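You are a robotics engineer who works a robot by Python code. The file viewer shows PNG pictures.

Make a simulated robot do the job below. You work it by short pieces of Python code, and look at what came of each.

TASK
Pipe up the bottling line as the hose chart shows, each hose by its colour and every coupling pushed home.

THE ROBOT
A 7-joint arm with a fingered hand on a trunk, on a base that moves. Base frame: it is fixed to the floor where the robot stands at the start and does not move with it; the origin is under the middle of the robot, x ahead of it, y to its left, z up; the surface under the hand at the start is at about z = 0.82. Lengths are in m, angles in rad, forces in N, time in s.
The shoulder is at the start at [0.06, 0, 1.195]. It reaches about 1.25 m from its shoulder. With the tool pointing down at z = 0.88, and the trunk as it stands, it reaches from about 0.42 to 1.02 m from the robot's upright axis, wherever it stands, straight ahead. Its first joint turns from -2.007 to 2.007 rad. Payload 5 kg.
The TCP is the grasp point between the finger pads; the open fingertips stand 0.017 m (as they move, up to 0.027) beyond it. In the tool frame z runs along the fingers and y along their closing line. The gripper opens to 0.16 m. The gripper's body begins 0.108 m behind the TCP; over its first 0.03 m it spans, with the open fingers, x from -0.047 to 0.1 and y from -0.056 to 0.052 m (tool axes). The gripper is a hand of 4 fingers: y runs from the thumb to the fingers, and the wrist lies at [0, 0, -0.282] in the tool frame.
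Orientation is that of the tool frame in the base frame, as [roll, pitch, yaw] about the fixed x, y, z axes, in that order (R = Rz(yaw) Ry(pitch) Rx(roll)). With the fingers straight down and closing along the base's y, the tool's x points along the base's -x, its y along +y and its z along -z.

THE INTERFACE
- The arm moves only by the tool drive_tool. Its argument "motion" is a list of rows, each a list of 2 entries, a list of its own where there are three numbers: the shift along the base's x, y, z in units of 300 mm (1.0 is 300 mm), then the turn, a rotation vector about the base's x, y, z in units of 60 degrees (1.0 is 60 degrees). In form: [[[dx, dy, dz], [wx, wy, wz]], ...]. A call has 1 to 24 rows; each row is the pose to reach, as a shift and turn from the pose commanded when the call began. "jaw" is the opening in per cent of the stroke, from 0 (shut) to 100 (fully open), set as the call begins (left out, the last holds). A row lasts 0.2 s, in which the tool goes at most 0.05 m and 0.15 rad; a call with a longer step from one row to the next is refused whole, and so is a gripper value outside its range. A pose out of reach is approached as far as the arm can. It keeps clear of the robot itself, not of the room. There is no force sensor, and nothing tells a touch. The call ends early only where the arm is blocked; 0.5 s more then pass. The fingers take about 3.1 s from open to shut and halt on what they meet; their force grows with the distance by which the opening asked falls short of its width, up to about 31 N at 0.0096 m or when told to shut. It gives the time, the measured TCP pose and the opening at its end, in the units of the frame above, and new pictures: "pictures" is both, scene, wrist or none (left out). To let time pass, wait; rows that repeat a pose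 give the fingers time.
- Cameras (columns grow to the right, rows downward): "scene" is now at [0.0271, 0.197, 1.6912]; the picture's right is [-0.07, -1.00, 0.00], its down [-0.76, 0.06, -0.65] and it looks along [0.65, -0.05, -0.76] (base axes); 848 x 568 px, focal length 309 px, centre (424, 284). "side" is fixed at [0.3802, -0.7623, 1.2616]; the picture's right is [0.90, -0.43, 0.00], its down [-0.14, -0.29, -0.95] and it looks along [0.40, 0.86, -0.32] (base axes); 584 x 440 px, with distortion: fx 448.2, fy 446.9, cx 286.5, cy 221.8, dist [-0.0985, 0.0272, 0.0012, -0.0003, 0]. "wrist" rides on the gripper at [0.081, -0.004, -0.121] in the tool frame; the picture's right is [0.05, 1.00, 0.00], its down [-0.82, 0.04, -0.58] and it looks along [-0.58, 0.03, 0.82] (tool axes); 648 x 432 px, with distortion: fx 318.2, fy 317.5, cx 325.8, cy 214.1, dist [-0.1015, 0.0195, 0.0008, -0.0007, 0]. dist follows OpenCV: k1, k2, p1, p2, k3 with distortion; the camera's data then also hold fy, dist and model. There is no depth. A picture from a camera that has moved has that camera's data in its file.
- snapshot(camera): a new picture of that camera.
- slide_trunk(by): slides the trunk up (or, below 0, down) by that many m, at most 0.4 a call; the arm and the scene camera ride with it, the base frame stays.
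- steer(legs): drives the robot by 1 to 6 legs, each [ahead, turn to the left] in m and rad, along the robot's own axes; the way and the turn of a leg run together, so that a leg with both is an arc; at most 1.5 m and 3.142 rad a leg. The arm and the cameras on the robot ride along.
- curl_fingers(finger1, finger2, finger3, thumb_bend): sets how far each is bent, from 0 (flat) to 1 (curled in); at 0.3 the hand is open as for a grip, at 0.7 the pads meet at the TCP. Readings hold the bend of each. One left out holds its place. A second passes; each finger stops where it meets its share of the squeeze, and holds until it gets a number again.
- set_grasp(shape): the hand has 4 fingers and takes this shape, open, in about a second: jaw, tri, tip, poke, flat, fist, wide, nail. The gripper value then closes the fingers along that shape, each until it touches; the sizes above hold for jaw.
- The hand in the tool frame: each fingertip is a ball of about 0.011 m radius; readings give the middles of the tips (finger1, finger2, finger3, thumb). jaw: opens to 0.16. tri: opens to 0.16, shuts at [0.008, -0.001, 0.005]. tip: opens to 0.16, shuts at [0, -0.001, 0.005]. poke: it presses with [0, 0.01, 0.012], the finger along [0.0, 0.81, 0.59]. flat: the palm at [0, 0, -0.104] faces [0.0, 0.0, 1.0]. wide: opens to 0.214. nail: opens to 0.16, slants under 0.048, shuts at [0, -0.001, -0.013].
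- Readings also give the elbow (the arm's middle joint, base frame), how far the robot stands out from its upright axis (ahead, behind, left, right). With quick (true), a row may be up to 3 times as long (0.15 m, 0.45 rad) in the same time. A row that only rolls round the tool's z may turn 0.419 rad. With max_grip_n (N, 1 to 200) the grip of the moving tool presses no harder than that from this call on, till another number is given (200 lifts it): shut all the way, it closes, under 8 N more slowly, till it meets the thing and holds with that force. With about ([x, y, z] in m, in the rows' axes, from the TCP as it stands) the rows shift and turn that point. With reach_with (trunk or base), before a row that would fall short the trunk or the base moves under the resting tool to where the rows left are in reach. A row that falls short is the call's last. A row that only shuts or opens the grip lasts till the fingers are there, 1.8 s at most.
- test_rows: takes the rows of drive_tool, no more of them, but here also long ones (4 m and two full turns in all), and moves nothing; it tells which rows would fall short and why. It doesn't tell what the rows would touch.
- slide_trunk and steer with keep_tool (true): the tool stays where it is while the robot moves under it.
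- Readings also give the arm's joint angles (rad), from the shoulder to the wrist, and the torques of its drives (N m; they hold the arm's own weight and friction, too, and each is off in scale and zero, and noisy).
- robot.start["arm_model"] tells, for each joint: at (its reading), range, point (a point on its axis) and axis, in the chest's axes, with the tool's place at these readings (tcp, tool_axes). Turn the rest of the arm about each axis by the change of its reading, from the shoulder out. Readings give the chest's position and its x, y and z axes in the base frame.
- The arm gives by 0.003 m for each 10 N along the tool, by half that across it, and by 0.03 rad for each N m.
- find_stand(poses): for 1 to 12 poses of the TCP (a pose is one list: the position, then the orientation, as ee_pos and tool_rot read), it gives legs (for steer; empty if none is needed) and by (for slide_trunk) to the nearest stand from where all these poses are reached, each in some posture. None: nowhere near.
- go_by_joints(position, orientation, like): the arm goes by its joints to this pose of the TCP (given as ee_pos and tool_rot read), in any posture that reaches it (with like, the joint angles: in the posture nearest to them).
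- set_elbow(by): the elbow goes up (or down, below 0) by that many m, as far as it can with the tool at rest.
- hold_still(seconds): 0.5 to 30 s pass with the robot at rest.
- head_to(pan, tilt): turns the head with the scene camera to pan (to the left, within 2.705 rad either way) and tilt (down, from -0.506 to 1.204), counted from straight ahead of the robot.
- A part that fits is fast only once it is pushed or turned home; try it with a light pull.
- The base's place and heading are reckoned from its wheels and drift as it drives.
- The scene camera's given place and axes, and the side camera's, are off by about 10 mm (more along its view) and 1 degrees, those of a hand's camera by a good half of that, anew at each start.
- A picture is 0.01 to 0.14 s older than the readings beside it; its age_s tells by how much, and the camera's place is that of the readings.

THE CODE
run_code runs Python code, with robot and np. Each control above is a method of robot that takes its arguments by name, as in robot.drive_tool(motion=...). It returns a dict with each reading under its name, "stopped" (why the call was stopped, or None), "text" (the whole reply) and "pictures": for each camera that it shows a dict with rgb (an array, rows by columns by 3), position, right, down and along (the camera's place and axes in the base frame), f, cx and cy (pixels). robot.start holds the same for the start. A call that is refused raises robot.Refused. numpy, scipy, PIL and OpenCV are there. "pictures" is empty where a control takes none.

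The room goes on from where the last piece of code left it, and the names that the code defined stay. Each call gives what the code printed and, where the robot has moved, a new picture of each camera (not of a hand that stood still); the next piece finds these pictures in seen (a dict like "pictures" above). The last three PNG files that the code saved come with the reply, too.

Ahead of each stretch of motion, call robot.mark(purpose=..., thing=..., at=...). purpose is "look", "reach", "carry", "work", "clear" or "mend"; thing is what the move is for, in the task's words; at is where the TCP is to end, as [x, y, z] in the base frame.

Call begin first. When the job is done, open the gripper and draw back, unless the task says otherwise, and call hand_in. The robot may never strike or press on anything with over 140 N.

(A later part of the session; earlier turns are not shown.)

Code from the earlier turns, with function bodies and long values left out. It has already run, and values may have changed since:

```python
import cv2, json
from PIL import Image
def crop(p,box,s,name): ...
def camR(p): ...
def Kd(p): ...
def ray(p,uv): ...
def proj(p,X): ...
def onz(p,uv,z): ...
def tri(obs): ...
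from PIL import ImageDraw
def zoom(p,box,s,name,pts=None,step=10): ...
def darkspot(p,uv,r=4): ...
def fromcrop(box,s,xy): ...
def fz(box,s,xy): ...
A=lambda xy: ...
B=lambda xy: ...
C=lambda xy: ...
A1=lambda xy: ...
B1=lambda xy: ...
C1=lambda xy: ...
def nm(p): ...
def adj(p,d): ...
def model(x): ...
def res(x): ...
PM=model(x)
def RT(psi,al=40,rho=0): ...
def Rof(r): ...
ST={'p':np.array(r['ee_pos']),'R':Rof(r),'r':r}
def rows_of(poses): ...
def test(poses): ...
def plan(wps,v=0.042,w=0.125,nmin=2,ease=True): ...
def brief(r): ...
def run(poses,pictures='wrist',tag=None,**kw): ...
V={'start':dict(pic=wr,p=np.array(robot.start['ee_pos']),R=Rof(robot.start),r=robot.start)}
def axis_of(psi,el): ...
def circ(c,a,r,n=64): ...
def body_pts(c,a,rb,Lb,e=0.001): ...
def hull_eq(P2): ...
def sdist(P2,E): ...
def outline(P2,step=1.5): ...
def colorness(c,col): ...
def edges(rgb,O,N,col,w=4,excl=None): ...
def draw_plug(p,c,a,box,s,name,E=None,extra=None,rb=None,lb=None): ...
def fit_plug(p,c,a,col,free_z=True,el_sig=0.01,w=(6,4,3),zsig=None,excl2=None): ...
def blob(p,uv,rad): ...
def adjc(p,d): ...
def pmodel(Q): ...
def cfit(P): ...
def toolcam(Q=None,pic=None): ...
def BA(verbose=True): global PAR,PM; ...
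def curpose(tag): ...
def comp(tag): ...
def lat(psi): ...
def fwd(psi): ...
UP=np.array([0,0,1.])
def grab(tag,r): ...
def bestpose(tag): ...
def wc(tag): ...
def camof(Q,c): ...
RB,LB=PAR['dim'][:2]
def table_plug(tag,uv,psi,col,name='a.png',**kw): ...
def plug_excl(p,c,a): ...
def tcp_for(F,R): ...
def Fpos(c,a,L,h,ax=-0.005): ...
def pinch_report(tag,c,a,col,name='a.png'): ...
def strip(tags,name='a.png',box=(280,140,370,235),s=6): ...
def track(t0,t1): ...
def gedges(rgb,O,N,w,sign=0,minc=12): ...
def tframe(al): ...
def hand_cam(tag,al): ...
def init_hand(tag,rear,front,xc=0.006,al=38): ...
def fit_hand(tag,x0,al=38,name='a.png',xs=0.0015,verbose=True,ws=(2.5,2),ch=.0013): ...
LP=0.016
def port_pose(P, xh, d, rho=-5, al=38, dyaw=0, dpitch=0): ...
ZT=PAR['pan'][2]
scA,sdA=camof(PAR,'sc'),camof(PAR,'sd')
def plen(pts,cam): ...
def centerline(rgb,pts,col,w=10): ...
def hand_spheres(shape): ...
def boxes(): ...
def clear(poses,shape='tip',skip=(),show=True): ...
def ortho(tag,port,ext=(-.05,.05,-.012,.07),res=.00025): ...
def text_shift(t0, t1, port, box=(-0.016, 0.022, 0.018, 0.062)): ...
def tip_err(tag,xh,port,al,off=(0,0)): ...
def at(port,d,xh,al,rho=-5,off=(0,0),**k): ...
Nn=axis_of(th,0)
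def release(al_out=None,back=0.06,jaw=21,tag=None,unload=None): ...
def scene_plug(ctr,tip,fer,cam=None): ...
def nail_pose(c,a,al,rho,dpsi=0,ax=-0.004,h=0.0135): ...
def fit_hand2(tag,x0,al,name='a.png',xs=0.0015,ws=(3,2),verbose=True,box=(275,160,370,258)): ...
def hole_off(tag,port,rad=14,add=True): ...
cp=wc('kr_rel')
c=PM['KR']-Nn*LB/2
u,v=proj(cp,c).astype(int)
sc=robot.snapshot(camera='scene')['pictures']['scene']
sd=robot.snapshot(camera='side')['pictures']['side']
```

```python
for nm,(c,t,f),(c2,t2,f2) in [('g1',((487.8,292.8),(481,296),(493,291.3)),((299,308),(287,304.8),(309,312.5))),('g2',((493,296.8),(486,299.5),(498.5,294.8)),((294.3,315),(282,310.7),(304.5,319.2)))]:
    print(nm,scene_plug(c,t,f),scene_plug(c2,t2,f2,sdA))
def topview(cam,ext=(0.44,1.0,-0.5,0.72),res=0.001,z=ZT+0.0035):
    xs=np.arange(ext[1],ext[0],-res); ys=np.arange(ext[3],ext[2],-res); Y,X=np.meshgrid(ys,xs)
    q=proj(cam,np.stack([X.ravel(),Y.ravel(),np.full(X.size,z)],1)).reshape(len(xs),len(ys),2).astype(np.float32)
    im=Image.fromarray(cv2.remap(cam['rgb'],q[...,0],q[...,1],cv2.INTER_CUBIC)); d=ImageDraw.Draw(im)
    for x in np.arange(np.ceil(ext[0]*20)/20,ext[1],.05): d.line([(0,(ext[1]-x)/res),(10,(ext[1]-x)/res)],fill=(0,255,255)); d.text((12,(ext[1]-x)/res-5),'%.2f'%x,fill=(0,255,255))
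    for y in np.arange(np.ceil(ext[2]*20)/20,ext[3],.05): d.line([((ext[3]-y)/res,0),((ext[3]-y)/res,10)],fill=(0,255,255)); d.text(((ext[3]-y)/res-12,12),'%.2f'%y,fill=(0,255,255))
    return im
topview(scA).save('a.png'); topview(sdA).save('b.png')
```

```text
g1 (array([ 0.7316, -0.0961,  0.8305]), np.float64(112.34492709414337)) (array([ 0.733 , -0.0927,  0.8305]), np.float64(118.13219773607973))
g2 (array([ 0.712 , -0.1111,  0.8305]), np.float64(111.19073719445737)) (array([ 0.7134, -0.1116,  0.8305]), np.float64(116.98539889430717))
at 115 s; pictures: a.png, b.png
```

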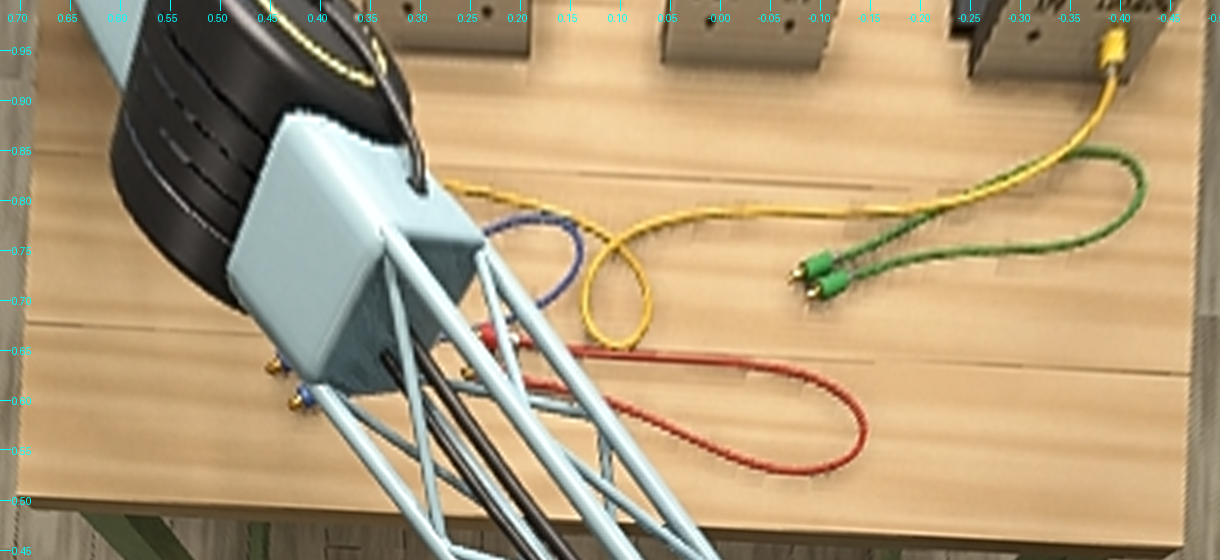

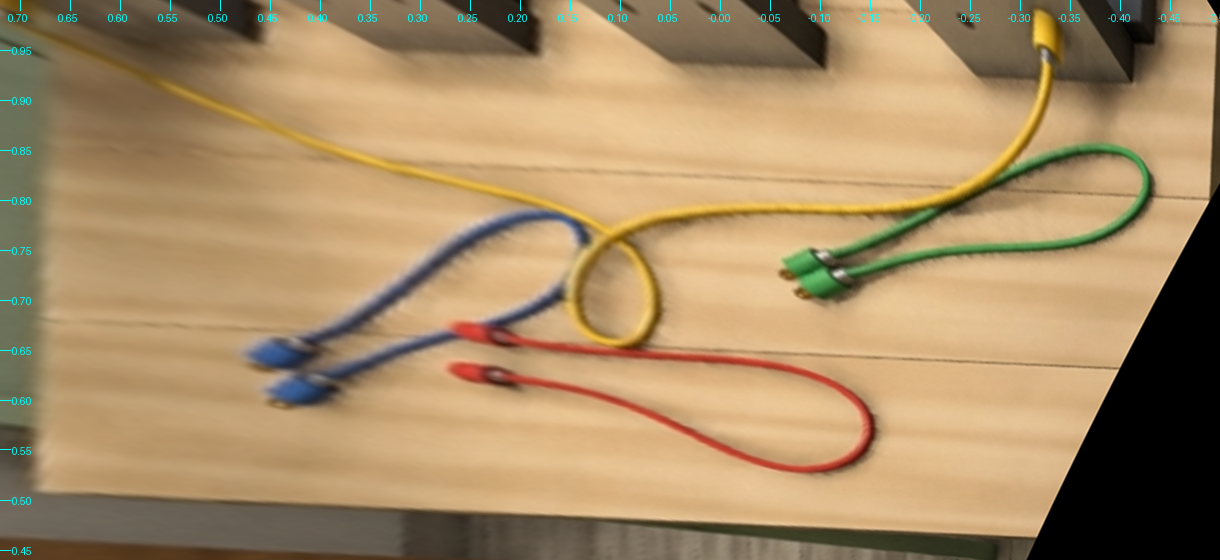

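```python
b1=np.array([0.643,0.428,ZT+RB]); b2=np.array([0.605,0.406,ZT+RB]); a=121.
def sweep_pose(gap,a,ft,h,al=20,rho=2.2):
    # tool pose that has the fingertip ft (tool frame) over gap, its middle h over the table
    R=RT(a,al,rho); p=np.r_[gap[:2],ZT+h]-R@np.array(ft); return p,R
gap=(b1+b2)/2-0.005*fwd(a)
p1,R1=sweep_pose(gap,a,(0,0.059,0.005),0.055)
print(p1)
mid=(ST['p']+p1)/2+[-0.02,0,0.03]
Rm=RT(55,20,12)
path=plan([(ST['p']+[-0.05,-0.015,0.015],RT(12,20,20)),(mid,Rm),(p1,R1)],v=0.045,w=0.14)
print(len(path)); clear(path,'nail'); test(path)
```

```text
[0.6781 0.4417 0.8788]
17
clear: {'K': (24, 0, (0.0, -0.052, -0.014))}
every row is in reach
fingertips at the last pose, as now bent (base frame): [[0.588, 0.349, 0.887], [0.657, 0.424, 0.891], [0.56, 0.398, 0.907], [0.706, 0.453, 0.891]]
at 115 s; pictures: scene, wrist, side
```

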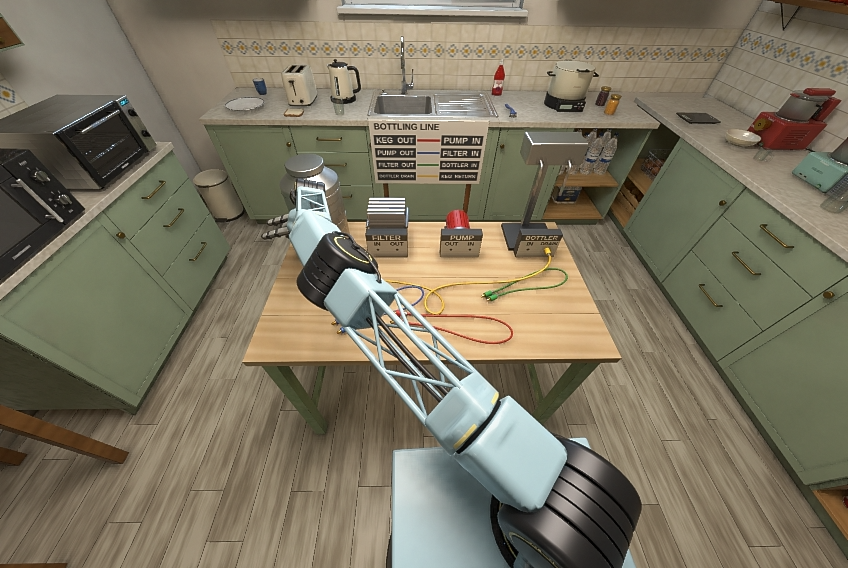

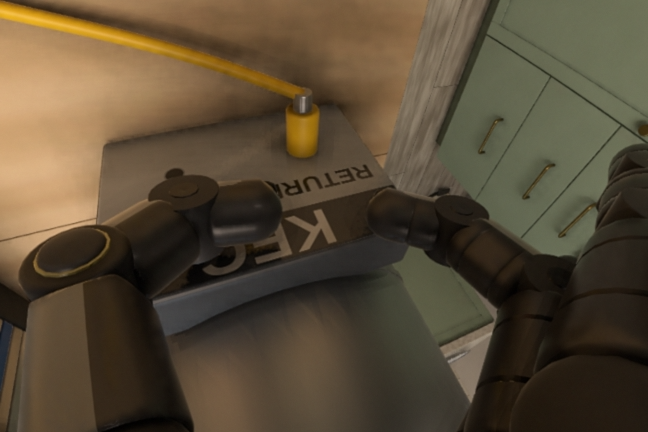

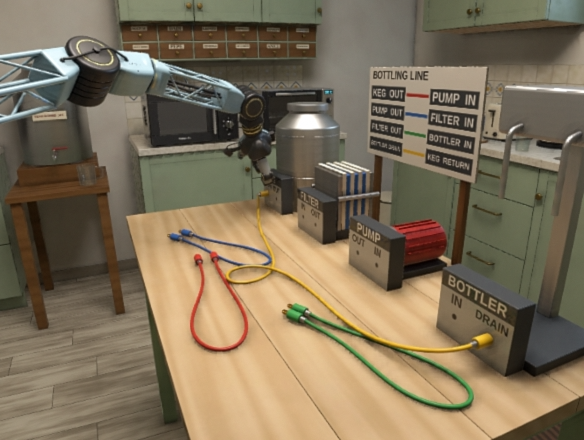

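```python
robot.mark(purpose="reach",thing="blue hose coupling",at=list(map(float,p1)))
r=run(path,jaw=60,tag='b1pre')
cp=wc('b1pre'); print(proj(cp,b1),proj(cp,b2))
b1,a1=table_plug('b1pre',proj(cp,b1),121,'b','a.png')
b2,a2=table_plug('b1pre',proj(cp,b2),121,'b','b.png')
```

```text
t 119.2 stopped None pos [0.6779, 0.4409, 0.8781] err mm [-0.2 -0.8 -0.7] rot err deg [0.14 0.13 0.23] grip 0.0934
  q [-0.744, 0.976, -0.393, 1.471, -2.297, -0.988, -0.606] tau [-4.17, -43.08, -5.56, -10.78, 0.45, -0.69, -0.26] 
  tips [[0.0301, 0.1252, -0.0143], [-0.0003, 0.0577, 0.0065], [-0.03, 0.1236, -0.0141], [-0.0001, -0.0606, 0.0046]] chest [-0.0003, -0.0002, 1.1941] elbow [0.3884, 0.2827, 1.4404]
[388.3791 137.9909] [462.4255 142.1976]
[0.6441 0.4259 0.83  ] [122.5136  -0.1936] 80 0.18
[0.6093 0.4047 0.8309] [126.2077  -0.0622] 81 0.15
at 119 s; pictures: scene, wrist, side, a.png, b.png
```

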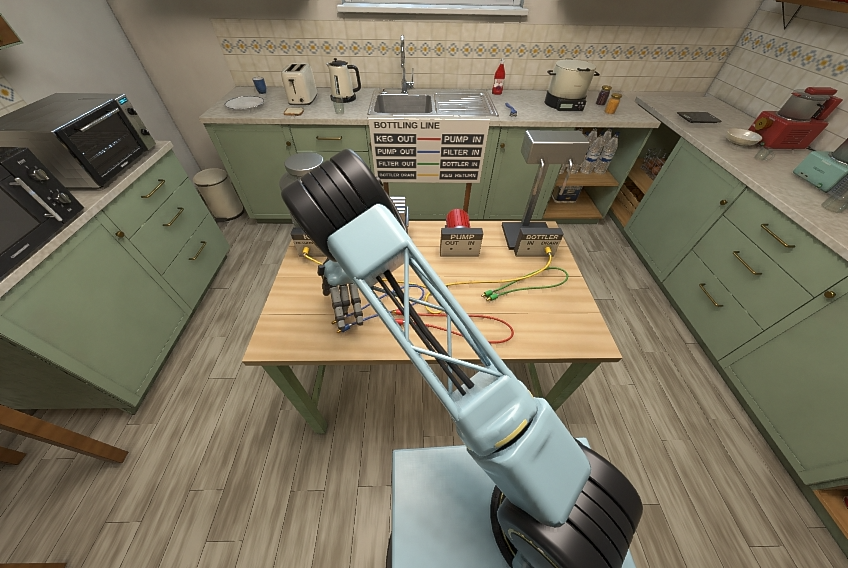

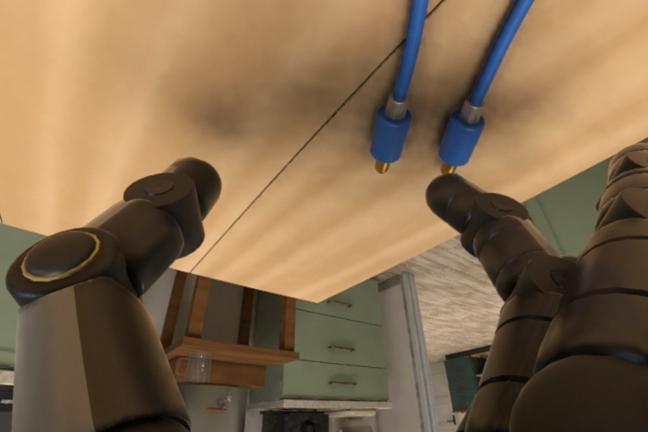

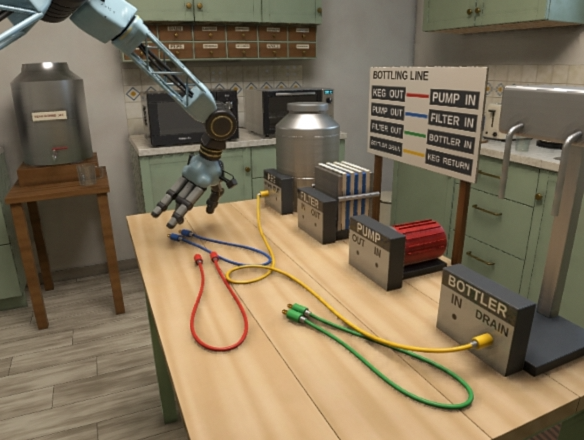

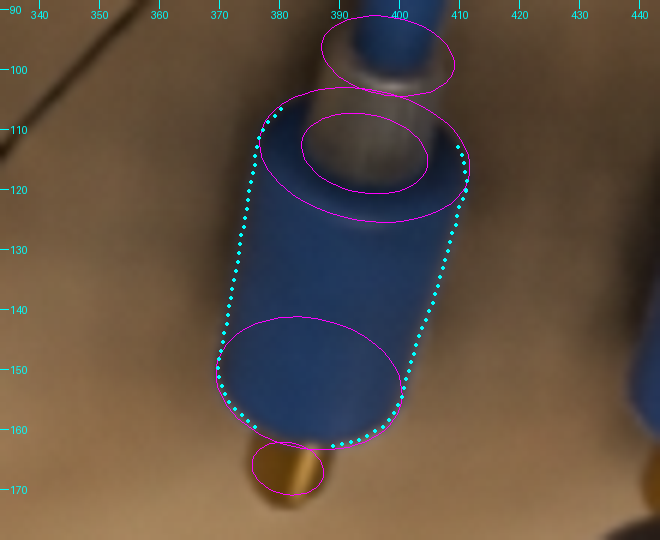

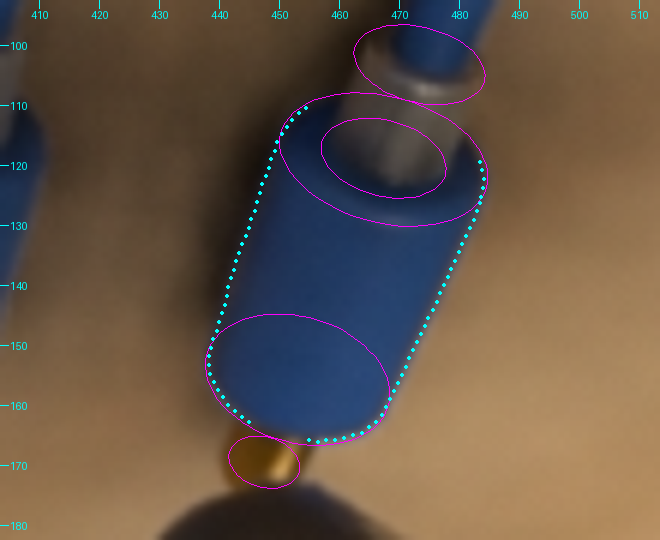

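```python
a=a1+1
FT=(0,0.0577,0.0065)
g0=b1+lat(a)*0.0212-0.003*fwd(a)
pA,RA=sweep_pose(g0,a,FT,0.013,rho=-1.5)
pB=pA-lat(a)*0.030
rows=[(pA+UP*.026,RA),(pA+UP*.008,RA),(pA,RA),(pA-lat(a)*.006,RA),(pA-lat(a)*.018,RA),(pB+lat(a)*.003,RA),(pB,RA)]
robot.mark(purpose="reach",thing="blue hose coupling",at=list(map(float,pB)))
r=run(rows,tag='b1sw')
cp=wc('b1sw'); print(proj(cp,b1-lat(a)*0.029))
```

```text
t 120.9 stopped None pos [0.7001, 0.4572, 0.8418] err mm [-2.2 -0.9 -0.2] rot err deg [-0.02 -0.06 -0.11] grip 0.094
  q [-0.716, 1.045, -0.353, 1.408, -2.276, -0.922, -0.668] tau [-4.0, -44.85, -3.79, -9.35, 0.61, -0.48, -0.21] 
  tips [[0.0301, 0.1252, -0.0143], [-0.0003, 0.0577, 0.0065], [-0.03, 0.1236, -0.0141], [-0.0001, -0.0606, 0.0046]] chest [-0.0007, 0.0013, 1.1963] elbow [0.4138, 0.2852, 1.4133]
[398.4741 189.224 ]
at 121 s; pictures: scene, wrist, side
```

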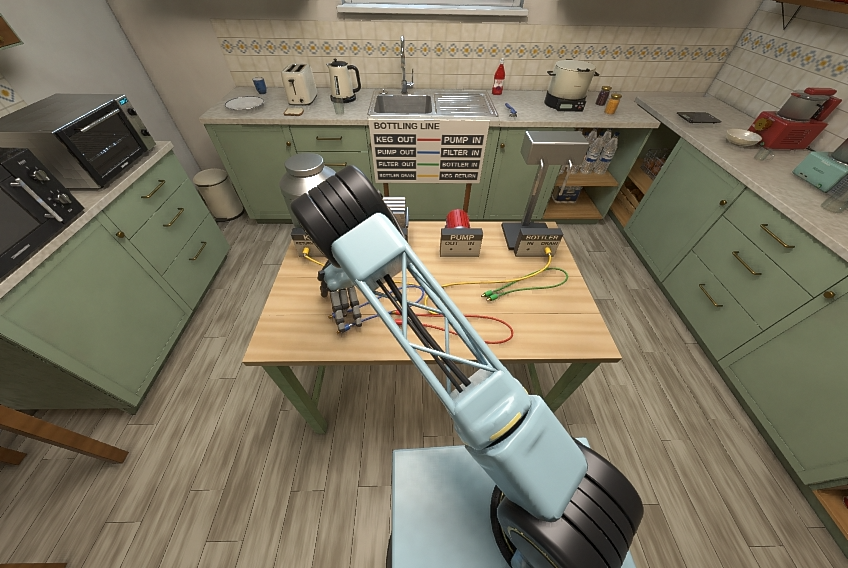

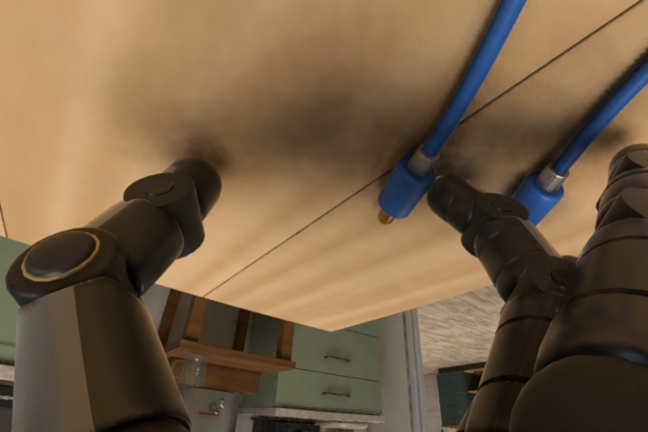

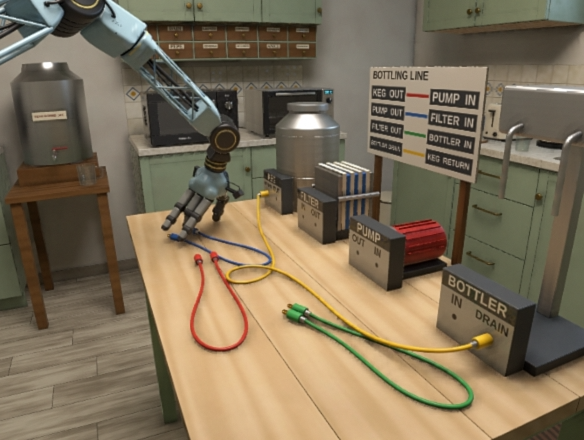

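```python
b1,a1=table_plug('b1sw',(407,187),118,'b','a.png')
print('gap to twin',(b2-b1)@lat(a1))
pg,Rg=nail_pose(b1,a1,20,2.2,dpsi=1,ax=-0.006,h=0.0118); print(pg,ST['p'])
```

```text
[0.6671 0.4388 0.83  ] [113.8824  -0.1137] 90 0.28
gap to twin 0.06661717605639056
[0.6662 0.4364 0.8212] [0.7023 0.4581 0.842 ]
at 121 s; pictures: a.png
```

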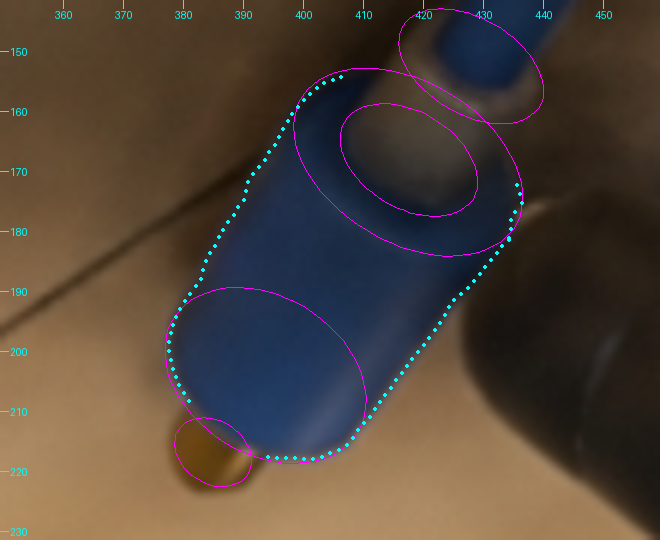

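```python
robot.mark(purpose="reach",thing="blue hose coupling",at=list(map(float,pg)))
pp=pg+UP*0.022
path=plan([(pp,Rg)],v=0.0085,w=0.04); print(len(path))
r=run(path,jaw=18,tag='b1pre2')
b1,a1=pinch_report('b1pre2',b1,a1,'b')
```

```text
7
t 122.8 stopped None pos [0.6654, 0.4359, 0.8442] err mm [-0.8 -0.5  1. ] rot err deg [0.   0.16 0.25] grip 0.03
  q [-0.738, 0.993, -0.368, 1.541, -2.231, -0.888, -0.585] tau [-3.72, -42.29, -5.27, -9.86, 0.29, -0.7, -0.26] 
  tips [[0.0298, 0.1229, -0.0138], [-0.0007, 0.0242, -0.012], [-0.03, 0.1236, -0.0141], [0.0003, -0.0307, -0.0131]] chest [-0.0008, 0.0012, 1.1963] elbow [0.394, 0.2859, 1.4382]
[0.6664 0.4405 0.8296] [113.4109   1.0874] 82 0.27
[[-40.1 124.3  22.2]
 [ -7.9  26.3  27. ]
 [ 15.9 125.8  43. ]
 [ -7.6 -28.6  25.5]] [0.0305 0.0353 0.0513 0.0337]
at 123 s; pictures: scene, wrist, side, a.png
```

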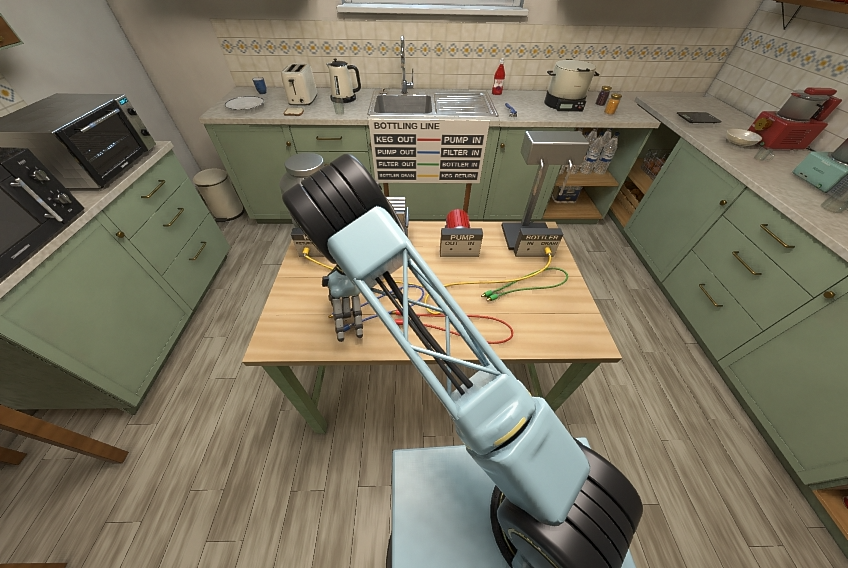

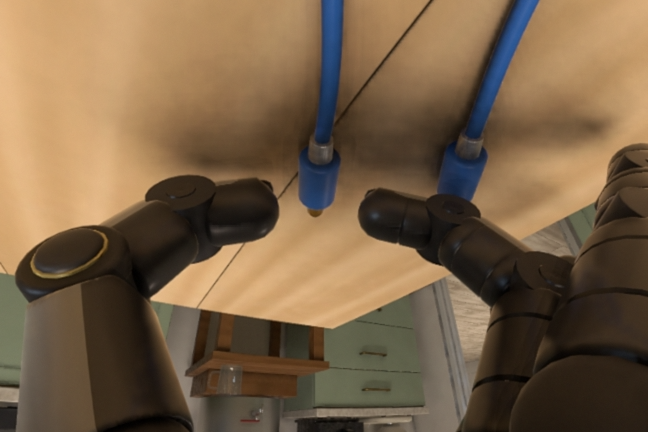

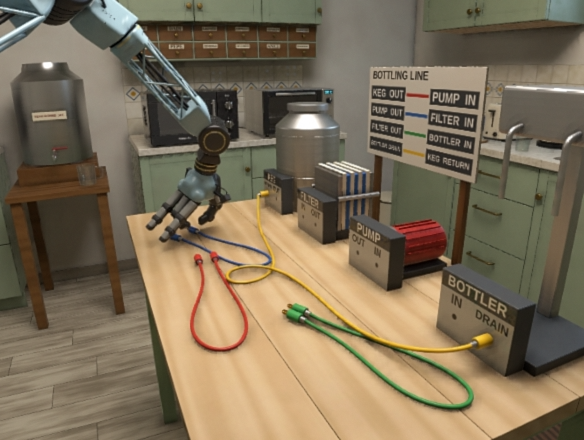

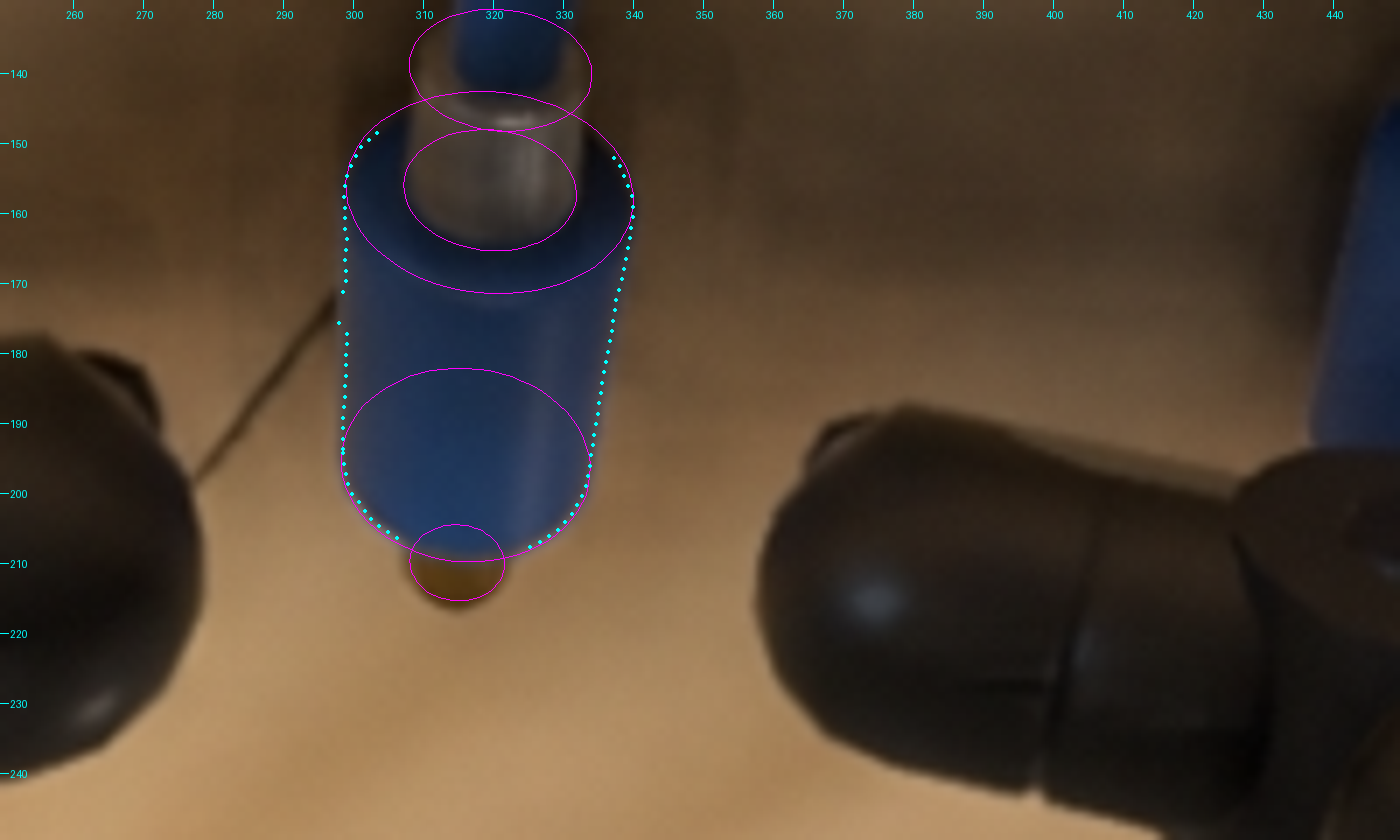

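```python
pg,Rg=nail_pose(b1,a1,20,2.2,dpsi=1,ax=-0.0055,h=0.0118); pg=pg-lat(a1)*0.0025
robot.mark(purpose="reach",thing="blue hose coupling",at=list(map(float,pg)))
r=run([(pg+UP*h,Rg) for h in (.013,.004,0)],pictures=None)
r=run([(pg,Rg)],jaw=0,tag='b1c')
x0=init_hand('b1c',(323,188.5),(320,243),0,20); print(x0)
zoom(V['b1c']['pic'],(250,130,420,270),7,'b.png')
```

```text
t 123.7 stopped None pos [0.6676, 0.4391, 0.8216] err mm [-0.1 -0.5  0.4] rot err deg [0.12 0.04 0.21] grip 0.0304
  q [-0.735, 1.028, -0.358, 1.524, -2.213, -0.867, -0.59] tau [-4.76, -40.82, -3.67, -7.93, 0.4, -0.87, -0.33] 
  tips [[0.0301, 0.1243, -0.0153], [-0.0005, 0.0257, -0.0124], [-0.03, 0.1236, -0.0141], [-0.0002, -0.0262, -0.0143]] chest [-0.0008, 0.0011, 1.1964] elbow [0.4034, 0.2891, 1.4186]
t 125.2 stopped None pos [0.666, 0.4375, 0.8221] err mm [-1.7 -2.1  0.9] rot err deg [-0.3   0.44  0.17] grip 0.0123
  q [-0.737, 1.03, -0.363, 1.518, -2.22, -0.88, -0.578] tau [-4.23, -41.46, -5.33, -8.83, 0.57, 0.02, -0.27] 
  tips [[0.0298, 0.1214, -0.0124], [0.0005, 0.0135, -0.0128], [-0.0306, 0.1111, -0.0043], [-0.0002, -0.0195, -0.0149]] chest [-0.001, 0.001, 1.1964] elbow [0.4031, 0.2878, 1.4203]
[ 0.     -0.0011  0.0069 -0.0067  0.0206]
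at 125 s; pictures: scene, wrist, side, b.png
```

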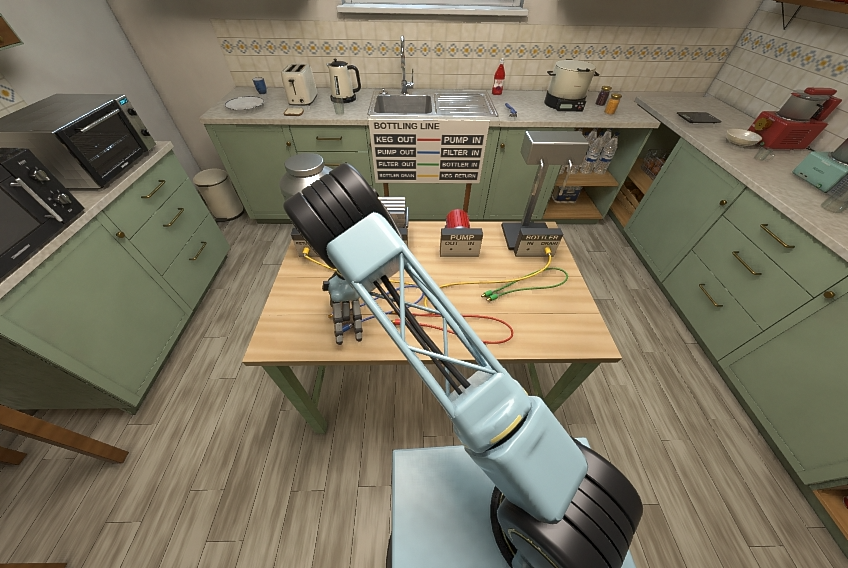

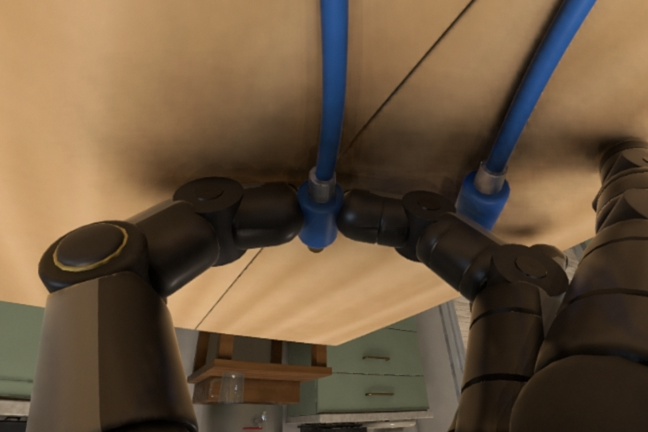

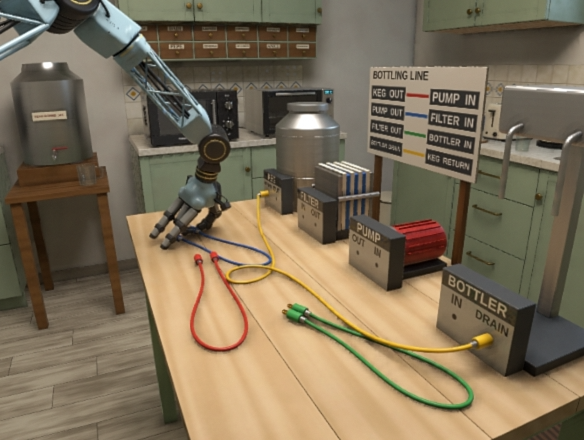

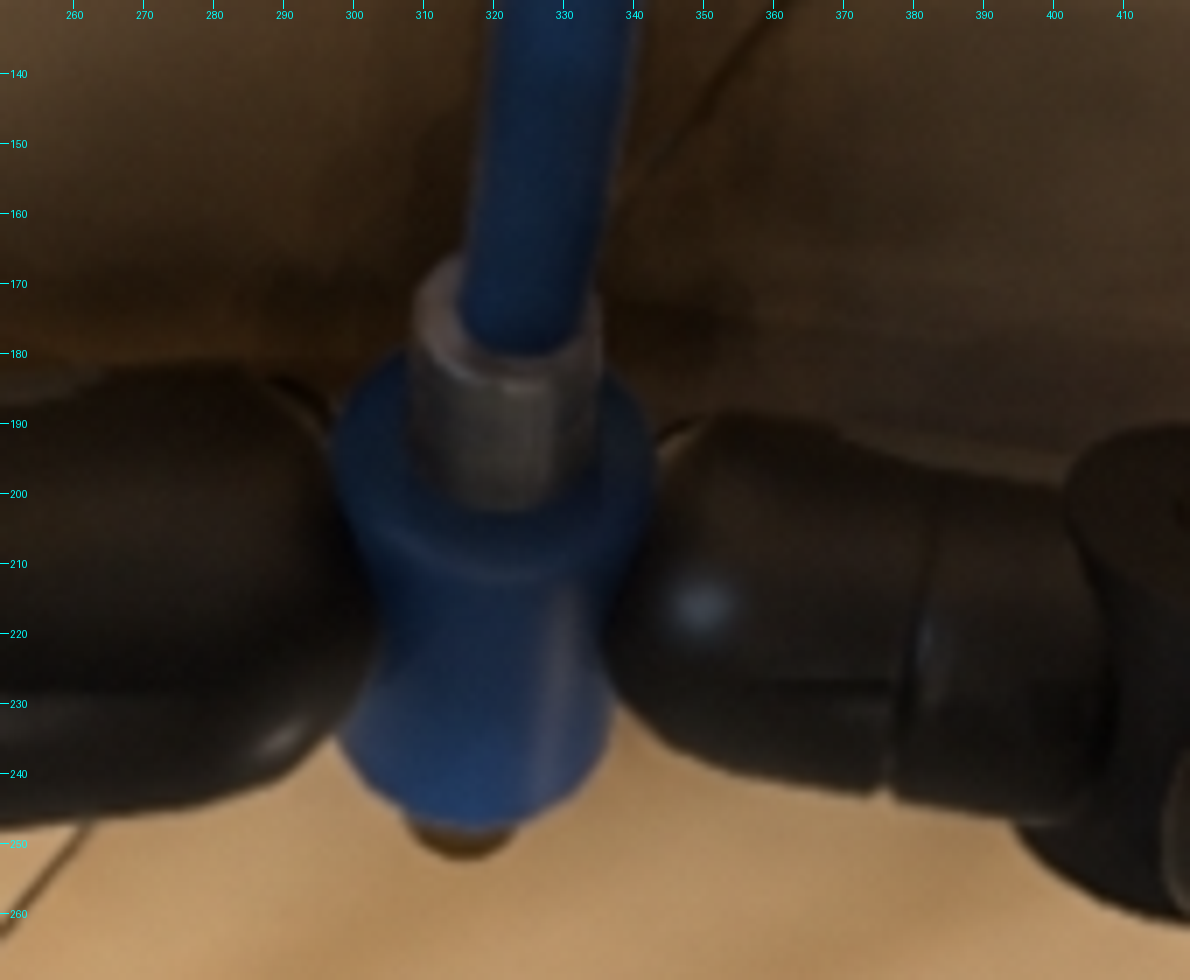

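```python
robot.mark(purpose="carry",thing="blue hose coupling to PUMP OUT",at=list(map(float,PM['PO']-Nn*0.06)))
r=robot.curl_fingers(finger1=0,finger3=0); print(r['fingertips'],r['grip_width'])
r=run([(pg+UP*h,Rg) for h in (.005,.013,.022,.032)],tag='b1l')
x0=init_hand('b1l',(320.5,194),(317,247),0,20)
XH=fit_hand2('b1l',x0,20)
AL,RHO=20,0
ps,Rs=at('PO',LP+0.028,XH,AL,RHO); print(ps)
path=plan([(ST['p']+[0.012,-0.005,0.035],RT(108,20,2)),((0.76,0.37,0.935),RT(75,20,0)),((0.845,0.19,0.935),RT(28,20,0)),(ps+[-0.012,0.03,0.025],RT(2,20,0)),(ps,Rs)],v=0.028,w=0.12)
print(len(path)); clear(path,'nail'); clear([at('PO',0,XH,AL,RHO)],'nail')
print(robot.test_rows(motion=rows_of(path[1::2]+[at('PO',-0.009,XH,AL,RHO)]))['text'])
```

```text
[[0.0298, 0.1247, -0.0159], [0.0005, 0.0135, -0.0128], [-0.0305, 0.1251, -0.0149], [-0.0002, -0.0195, -0.0149]] 0.1333
t 127.3 stopped None pos [0.6666, 0.4398, 0.8513] err mm [-1.1  0.2 -1.9] rot err deg [0.12 0.04 0.27] grip 0.1332
  q [-0.749, 0.983, -0.377, 1.541, -2.232, -0.895, -0.567] tau [-4.23, -41.8, -5.4, -9.42, 0.45, -0.6, -0.19] 
  tips [[0.0298, 0.1247, -0.0159], [0.0005, 0.0135, -0.0128], [-0.0295, 0.1272, -0.0167], [-0.0002, -0.0195, -0.0149]] chest [-0.0008, 0.0012, 1.1963] elbow [0.3921, 0.2844, 1.4396]
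b1l c mm [-0.7 -2.   9.3] yaw,pitch [-1.3  1.4] tip [26.1 -2.6 10. ] 64 12 24 15 rms 0.39 pin bias -0.2 pads [-4.9 13. ]
[0.8824 0.0223 0.8553]
22
clear: {'table': (29, 21, (0.03, 0.126, -0.016))}
clear: {'P': (2, 0, (0.0, -0.052, -0.014)), 'table': (29, 0, (0.03, 0.126, -0.016))}
every row is in reach
fingertips at the last pose, as now bent (base frame): [[0.904, 0.145, 0.861], [0.931, 0.034, 0.868], [0.961, 0.146, 0.881], [0.93, 0.0, 0.87]]
at 127 s; pictures: scene, wrist, side, a.png
```

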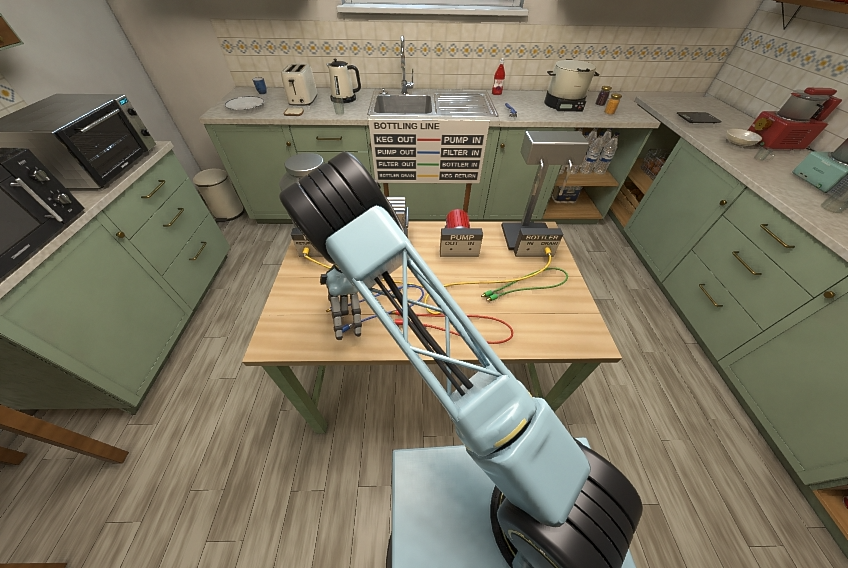

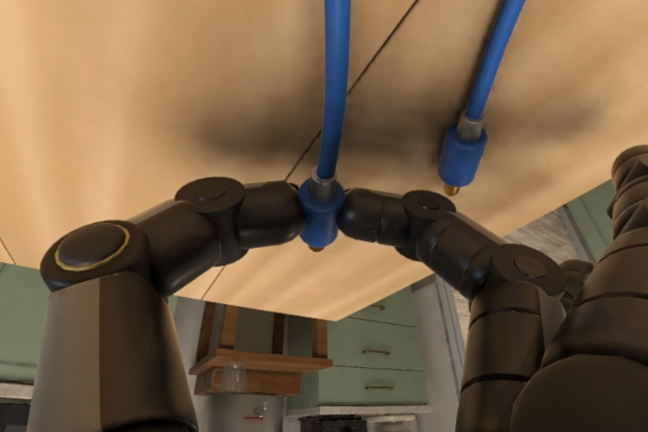

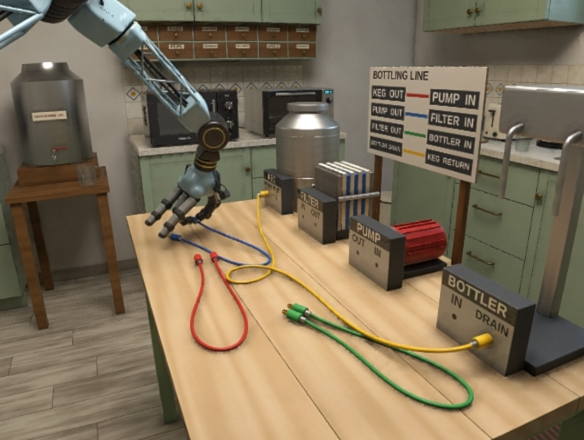

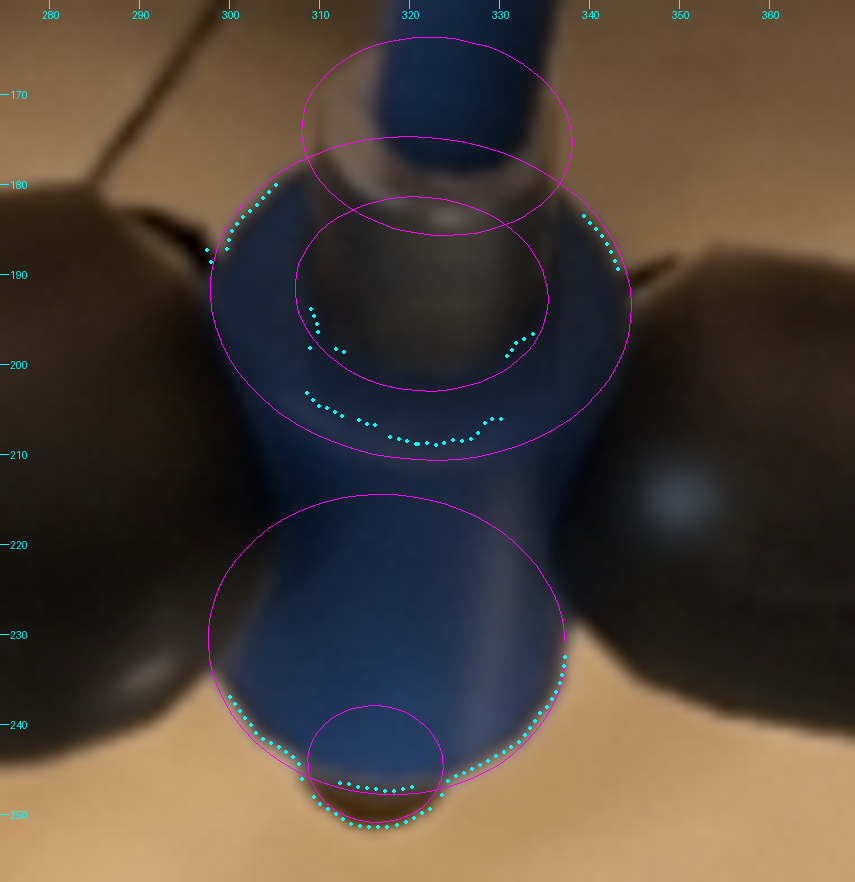

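```python
r=run(path,tag='b1s')
x0=XH.copy(); x0[0]=0.0
XH=fit_hand2('b1s',x0,20,ws=(4,3,2))
off=hole_off('b1s','PO')
tip_err('b1s',XH,'PO',AL,off)
```

```text
t 132.1 stopped None pos [0.8815, 0.022, 0.8553] err mm [-0.9 -0.3 -0. ] rot err deg [ 0.23  0.39 -0.04] grip 0.1332
  q [-0.545, 1.103, -0.798, 1.581, -1.874, -0.651, 0.749] tau [-5.49, -42.11, -12.41, -7.86, 0.48, 0.21, -0.14] 
  tips [[0.0298, 0.1247, -0.0159], [0.0005, 0.0135, -0.0128], [-0.0295, 0.1272, -0.0167], [-0.0002, -0.0195, -0.0149]] chest [-0.0001, 0.0003, 1.195] elbow [0.4711, 0.2113, 1.3925]
b1s c mm [-0.2 -2.   8.9] yaw,pitch [-1.6  2.1] tip [26.6 -2.7  9.9] 70 28 23 13 rms 0.25 pin bias -0.9 pads [-4.9 13. ]
PO hole [313.9421 273.5254] [16.  17.7] off mm [-0.2373  0.3962]
face gap 44.0 mm; tip left -0.4 up -0.5; yaw -0.3 pitch 0.3
at 132 s; pictures: scene, wrist, side, a.png
```

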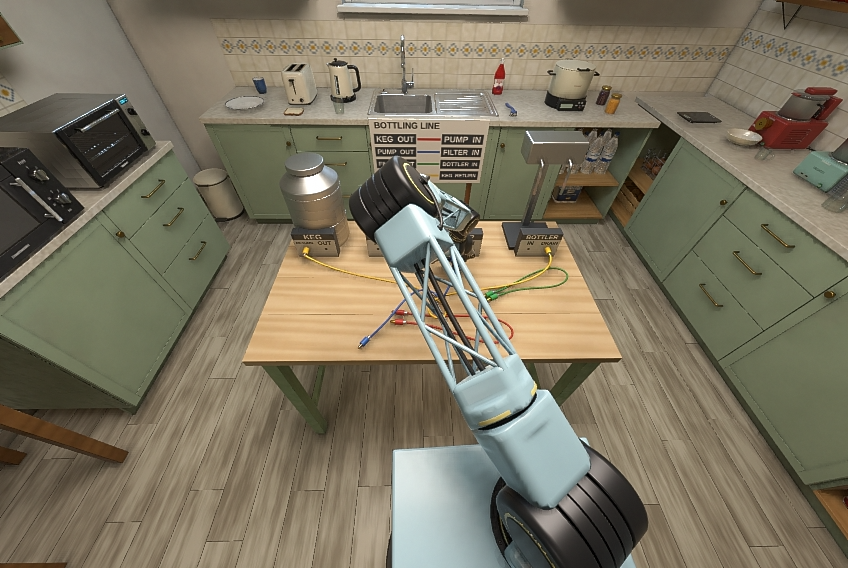

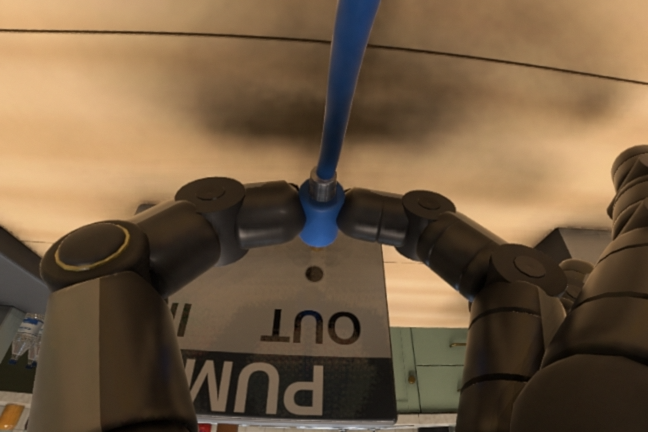

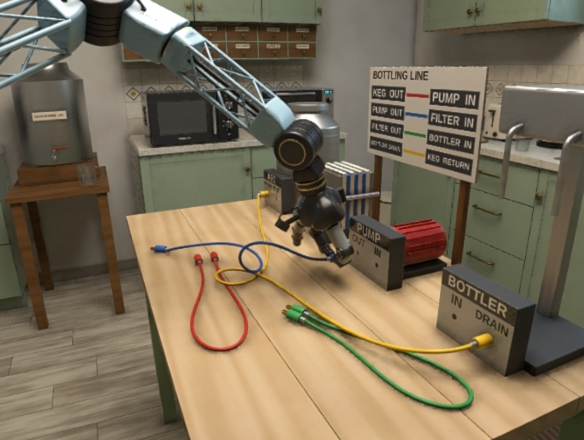

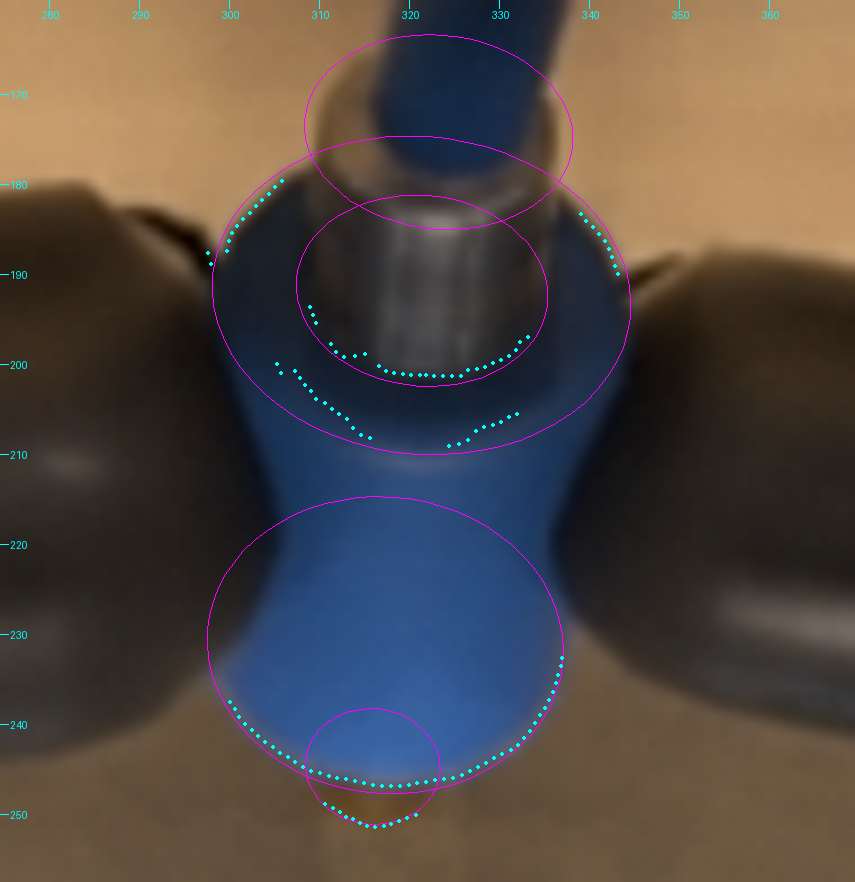

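```python
def to_mouth(port,tag0,tag1,off):
    global XH
    robot.mark(purpose="work",thing="coupling into "+port,at=list(map(float,at(port,0,XH,AL,RHO,off)[0])))
    r=run([at(port,d,XH,AL,RHO,off) for d in (0.034,0.023,0.0185)],tag=tag1)
    XH=fit_hand2(tag1,np.r_[0.0,XH[1:]],20)
    sh,mx=text_shift(tag0,tag1,port); print('text shift',sh*1e3,mx)
    return tip_err(tag1,XH,port,AL,off+sh)
face,tip=to_mouth('PO','b1s','b1i',off*0.5)
```

```text
t 133.2 stopped None pos [0.9066, 0.0198, 0.8549] err mm [-0.7 -1.3 -1.1] rot err deg [ 0.09  0.3  -0.2 ] grip 0.1332
  q [-0.529, 1.147, -0.82, 1.489, -1.915, -0.702, 0.822] tau [-4.89, -42.93, -12.05, -7.33, 0.49, 0.19, -0.3] 
  tips [[0.0298, 0.1247, -0.0159], [0.0005, 0.0135, -0.0128], [-0.0295, 0.1272, -0.0167], [-0.0002, -0.0195, -0.0149]] chest [-0.0, 0.0002, 1.195] elbow [0.4784, 0.2087, 1.3719]
b1i c mm [-0.1 -2.   8.9] yaw,pitch [-1.2  2.3] tip [26.7 -2.6 10. ] 70 29 26 16 rms 0.32 pin bias -0.9 pads [-4.9 13. ]
text shift [-0.25 -1.  ] 0.8916168212890625
face gap 19.3 mm; tip left -0.3 up 0.3; yaw 0.2 pitch -0.0
at 133 s; pictures: scene, wrist, side, a.png
```

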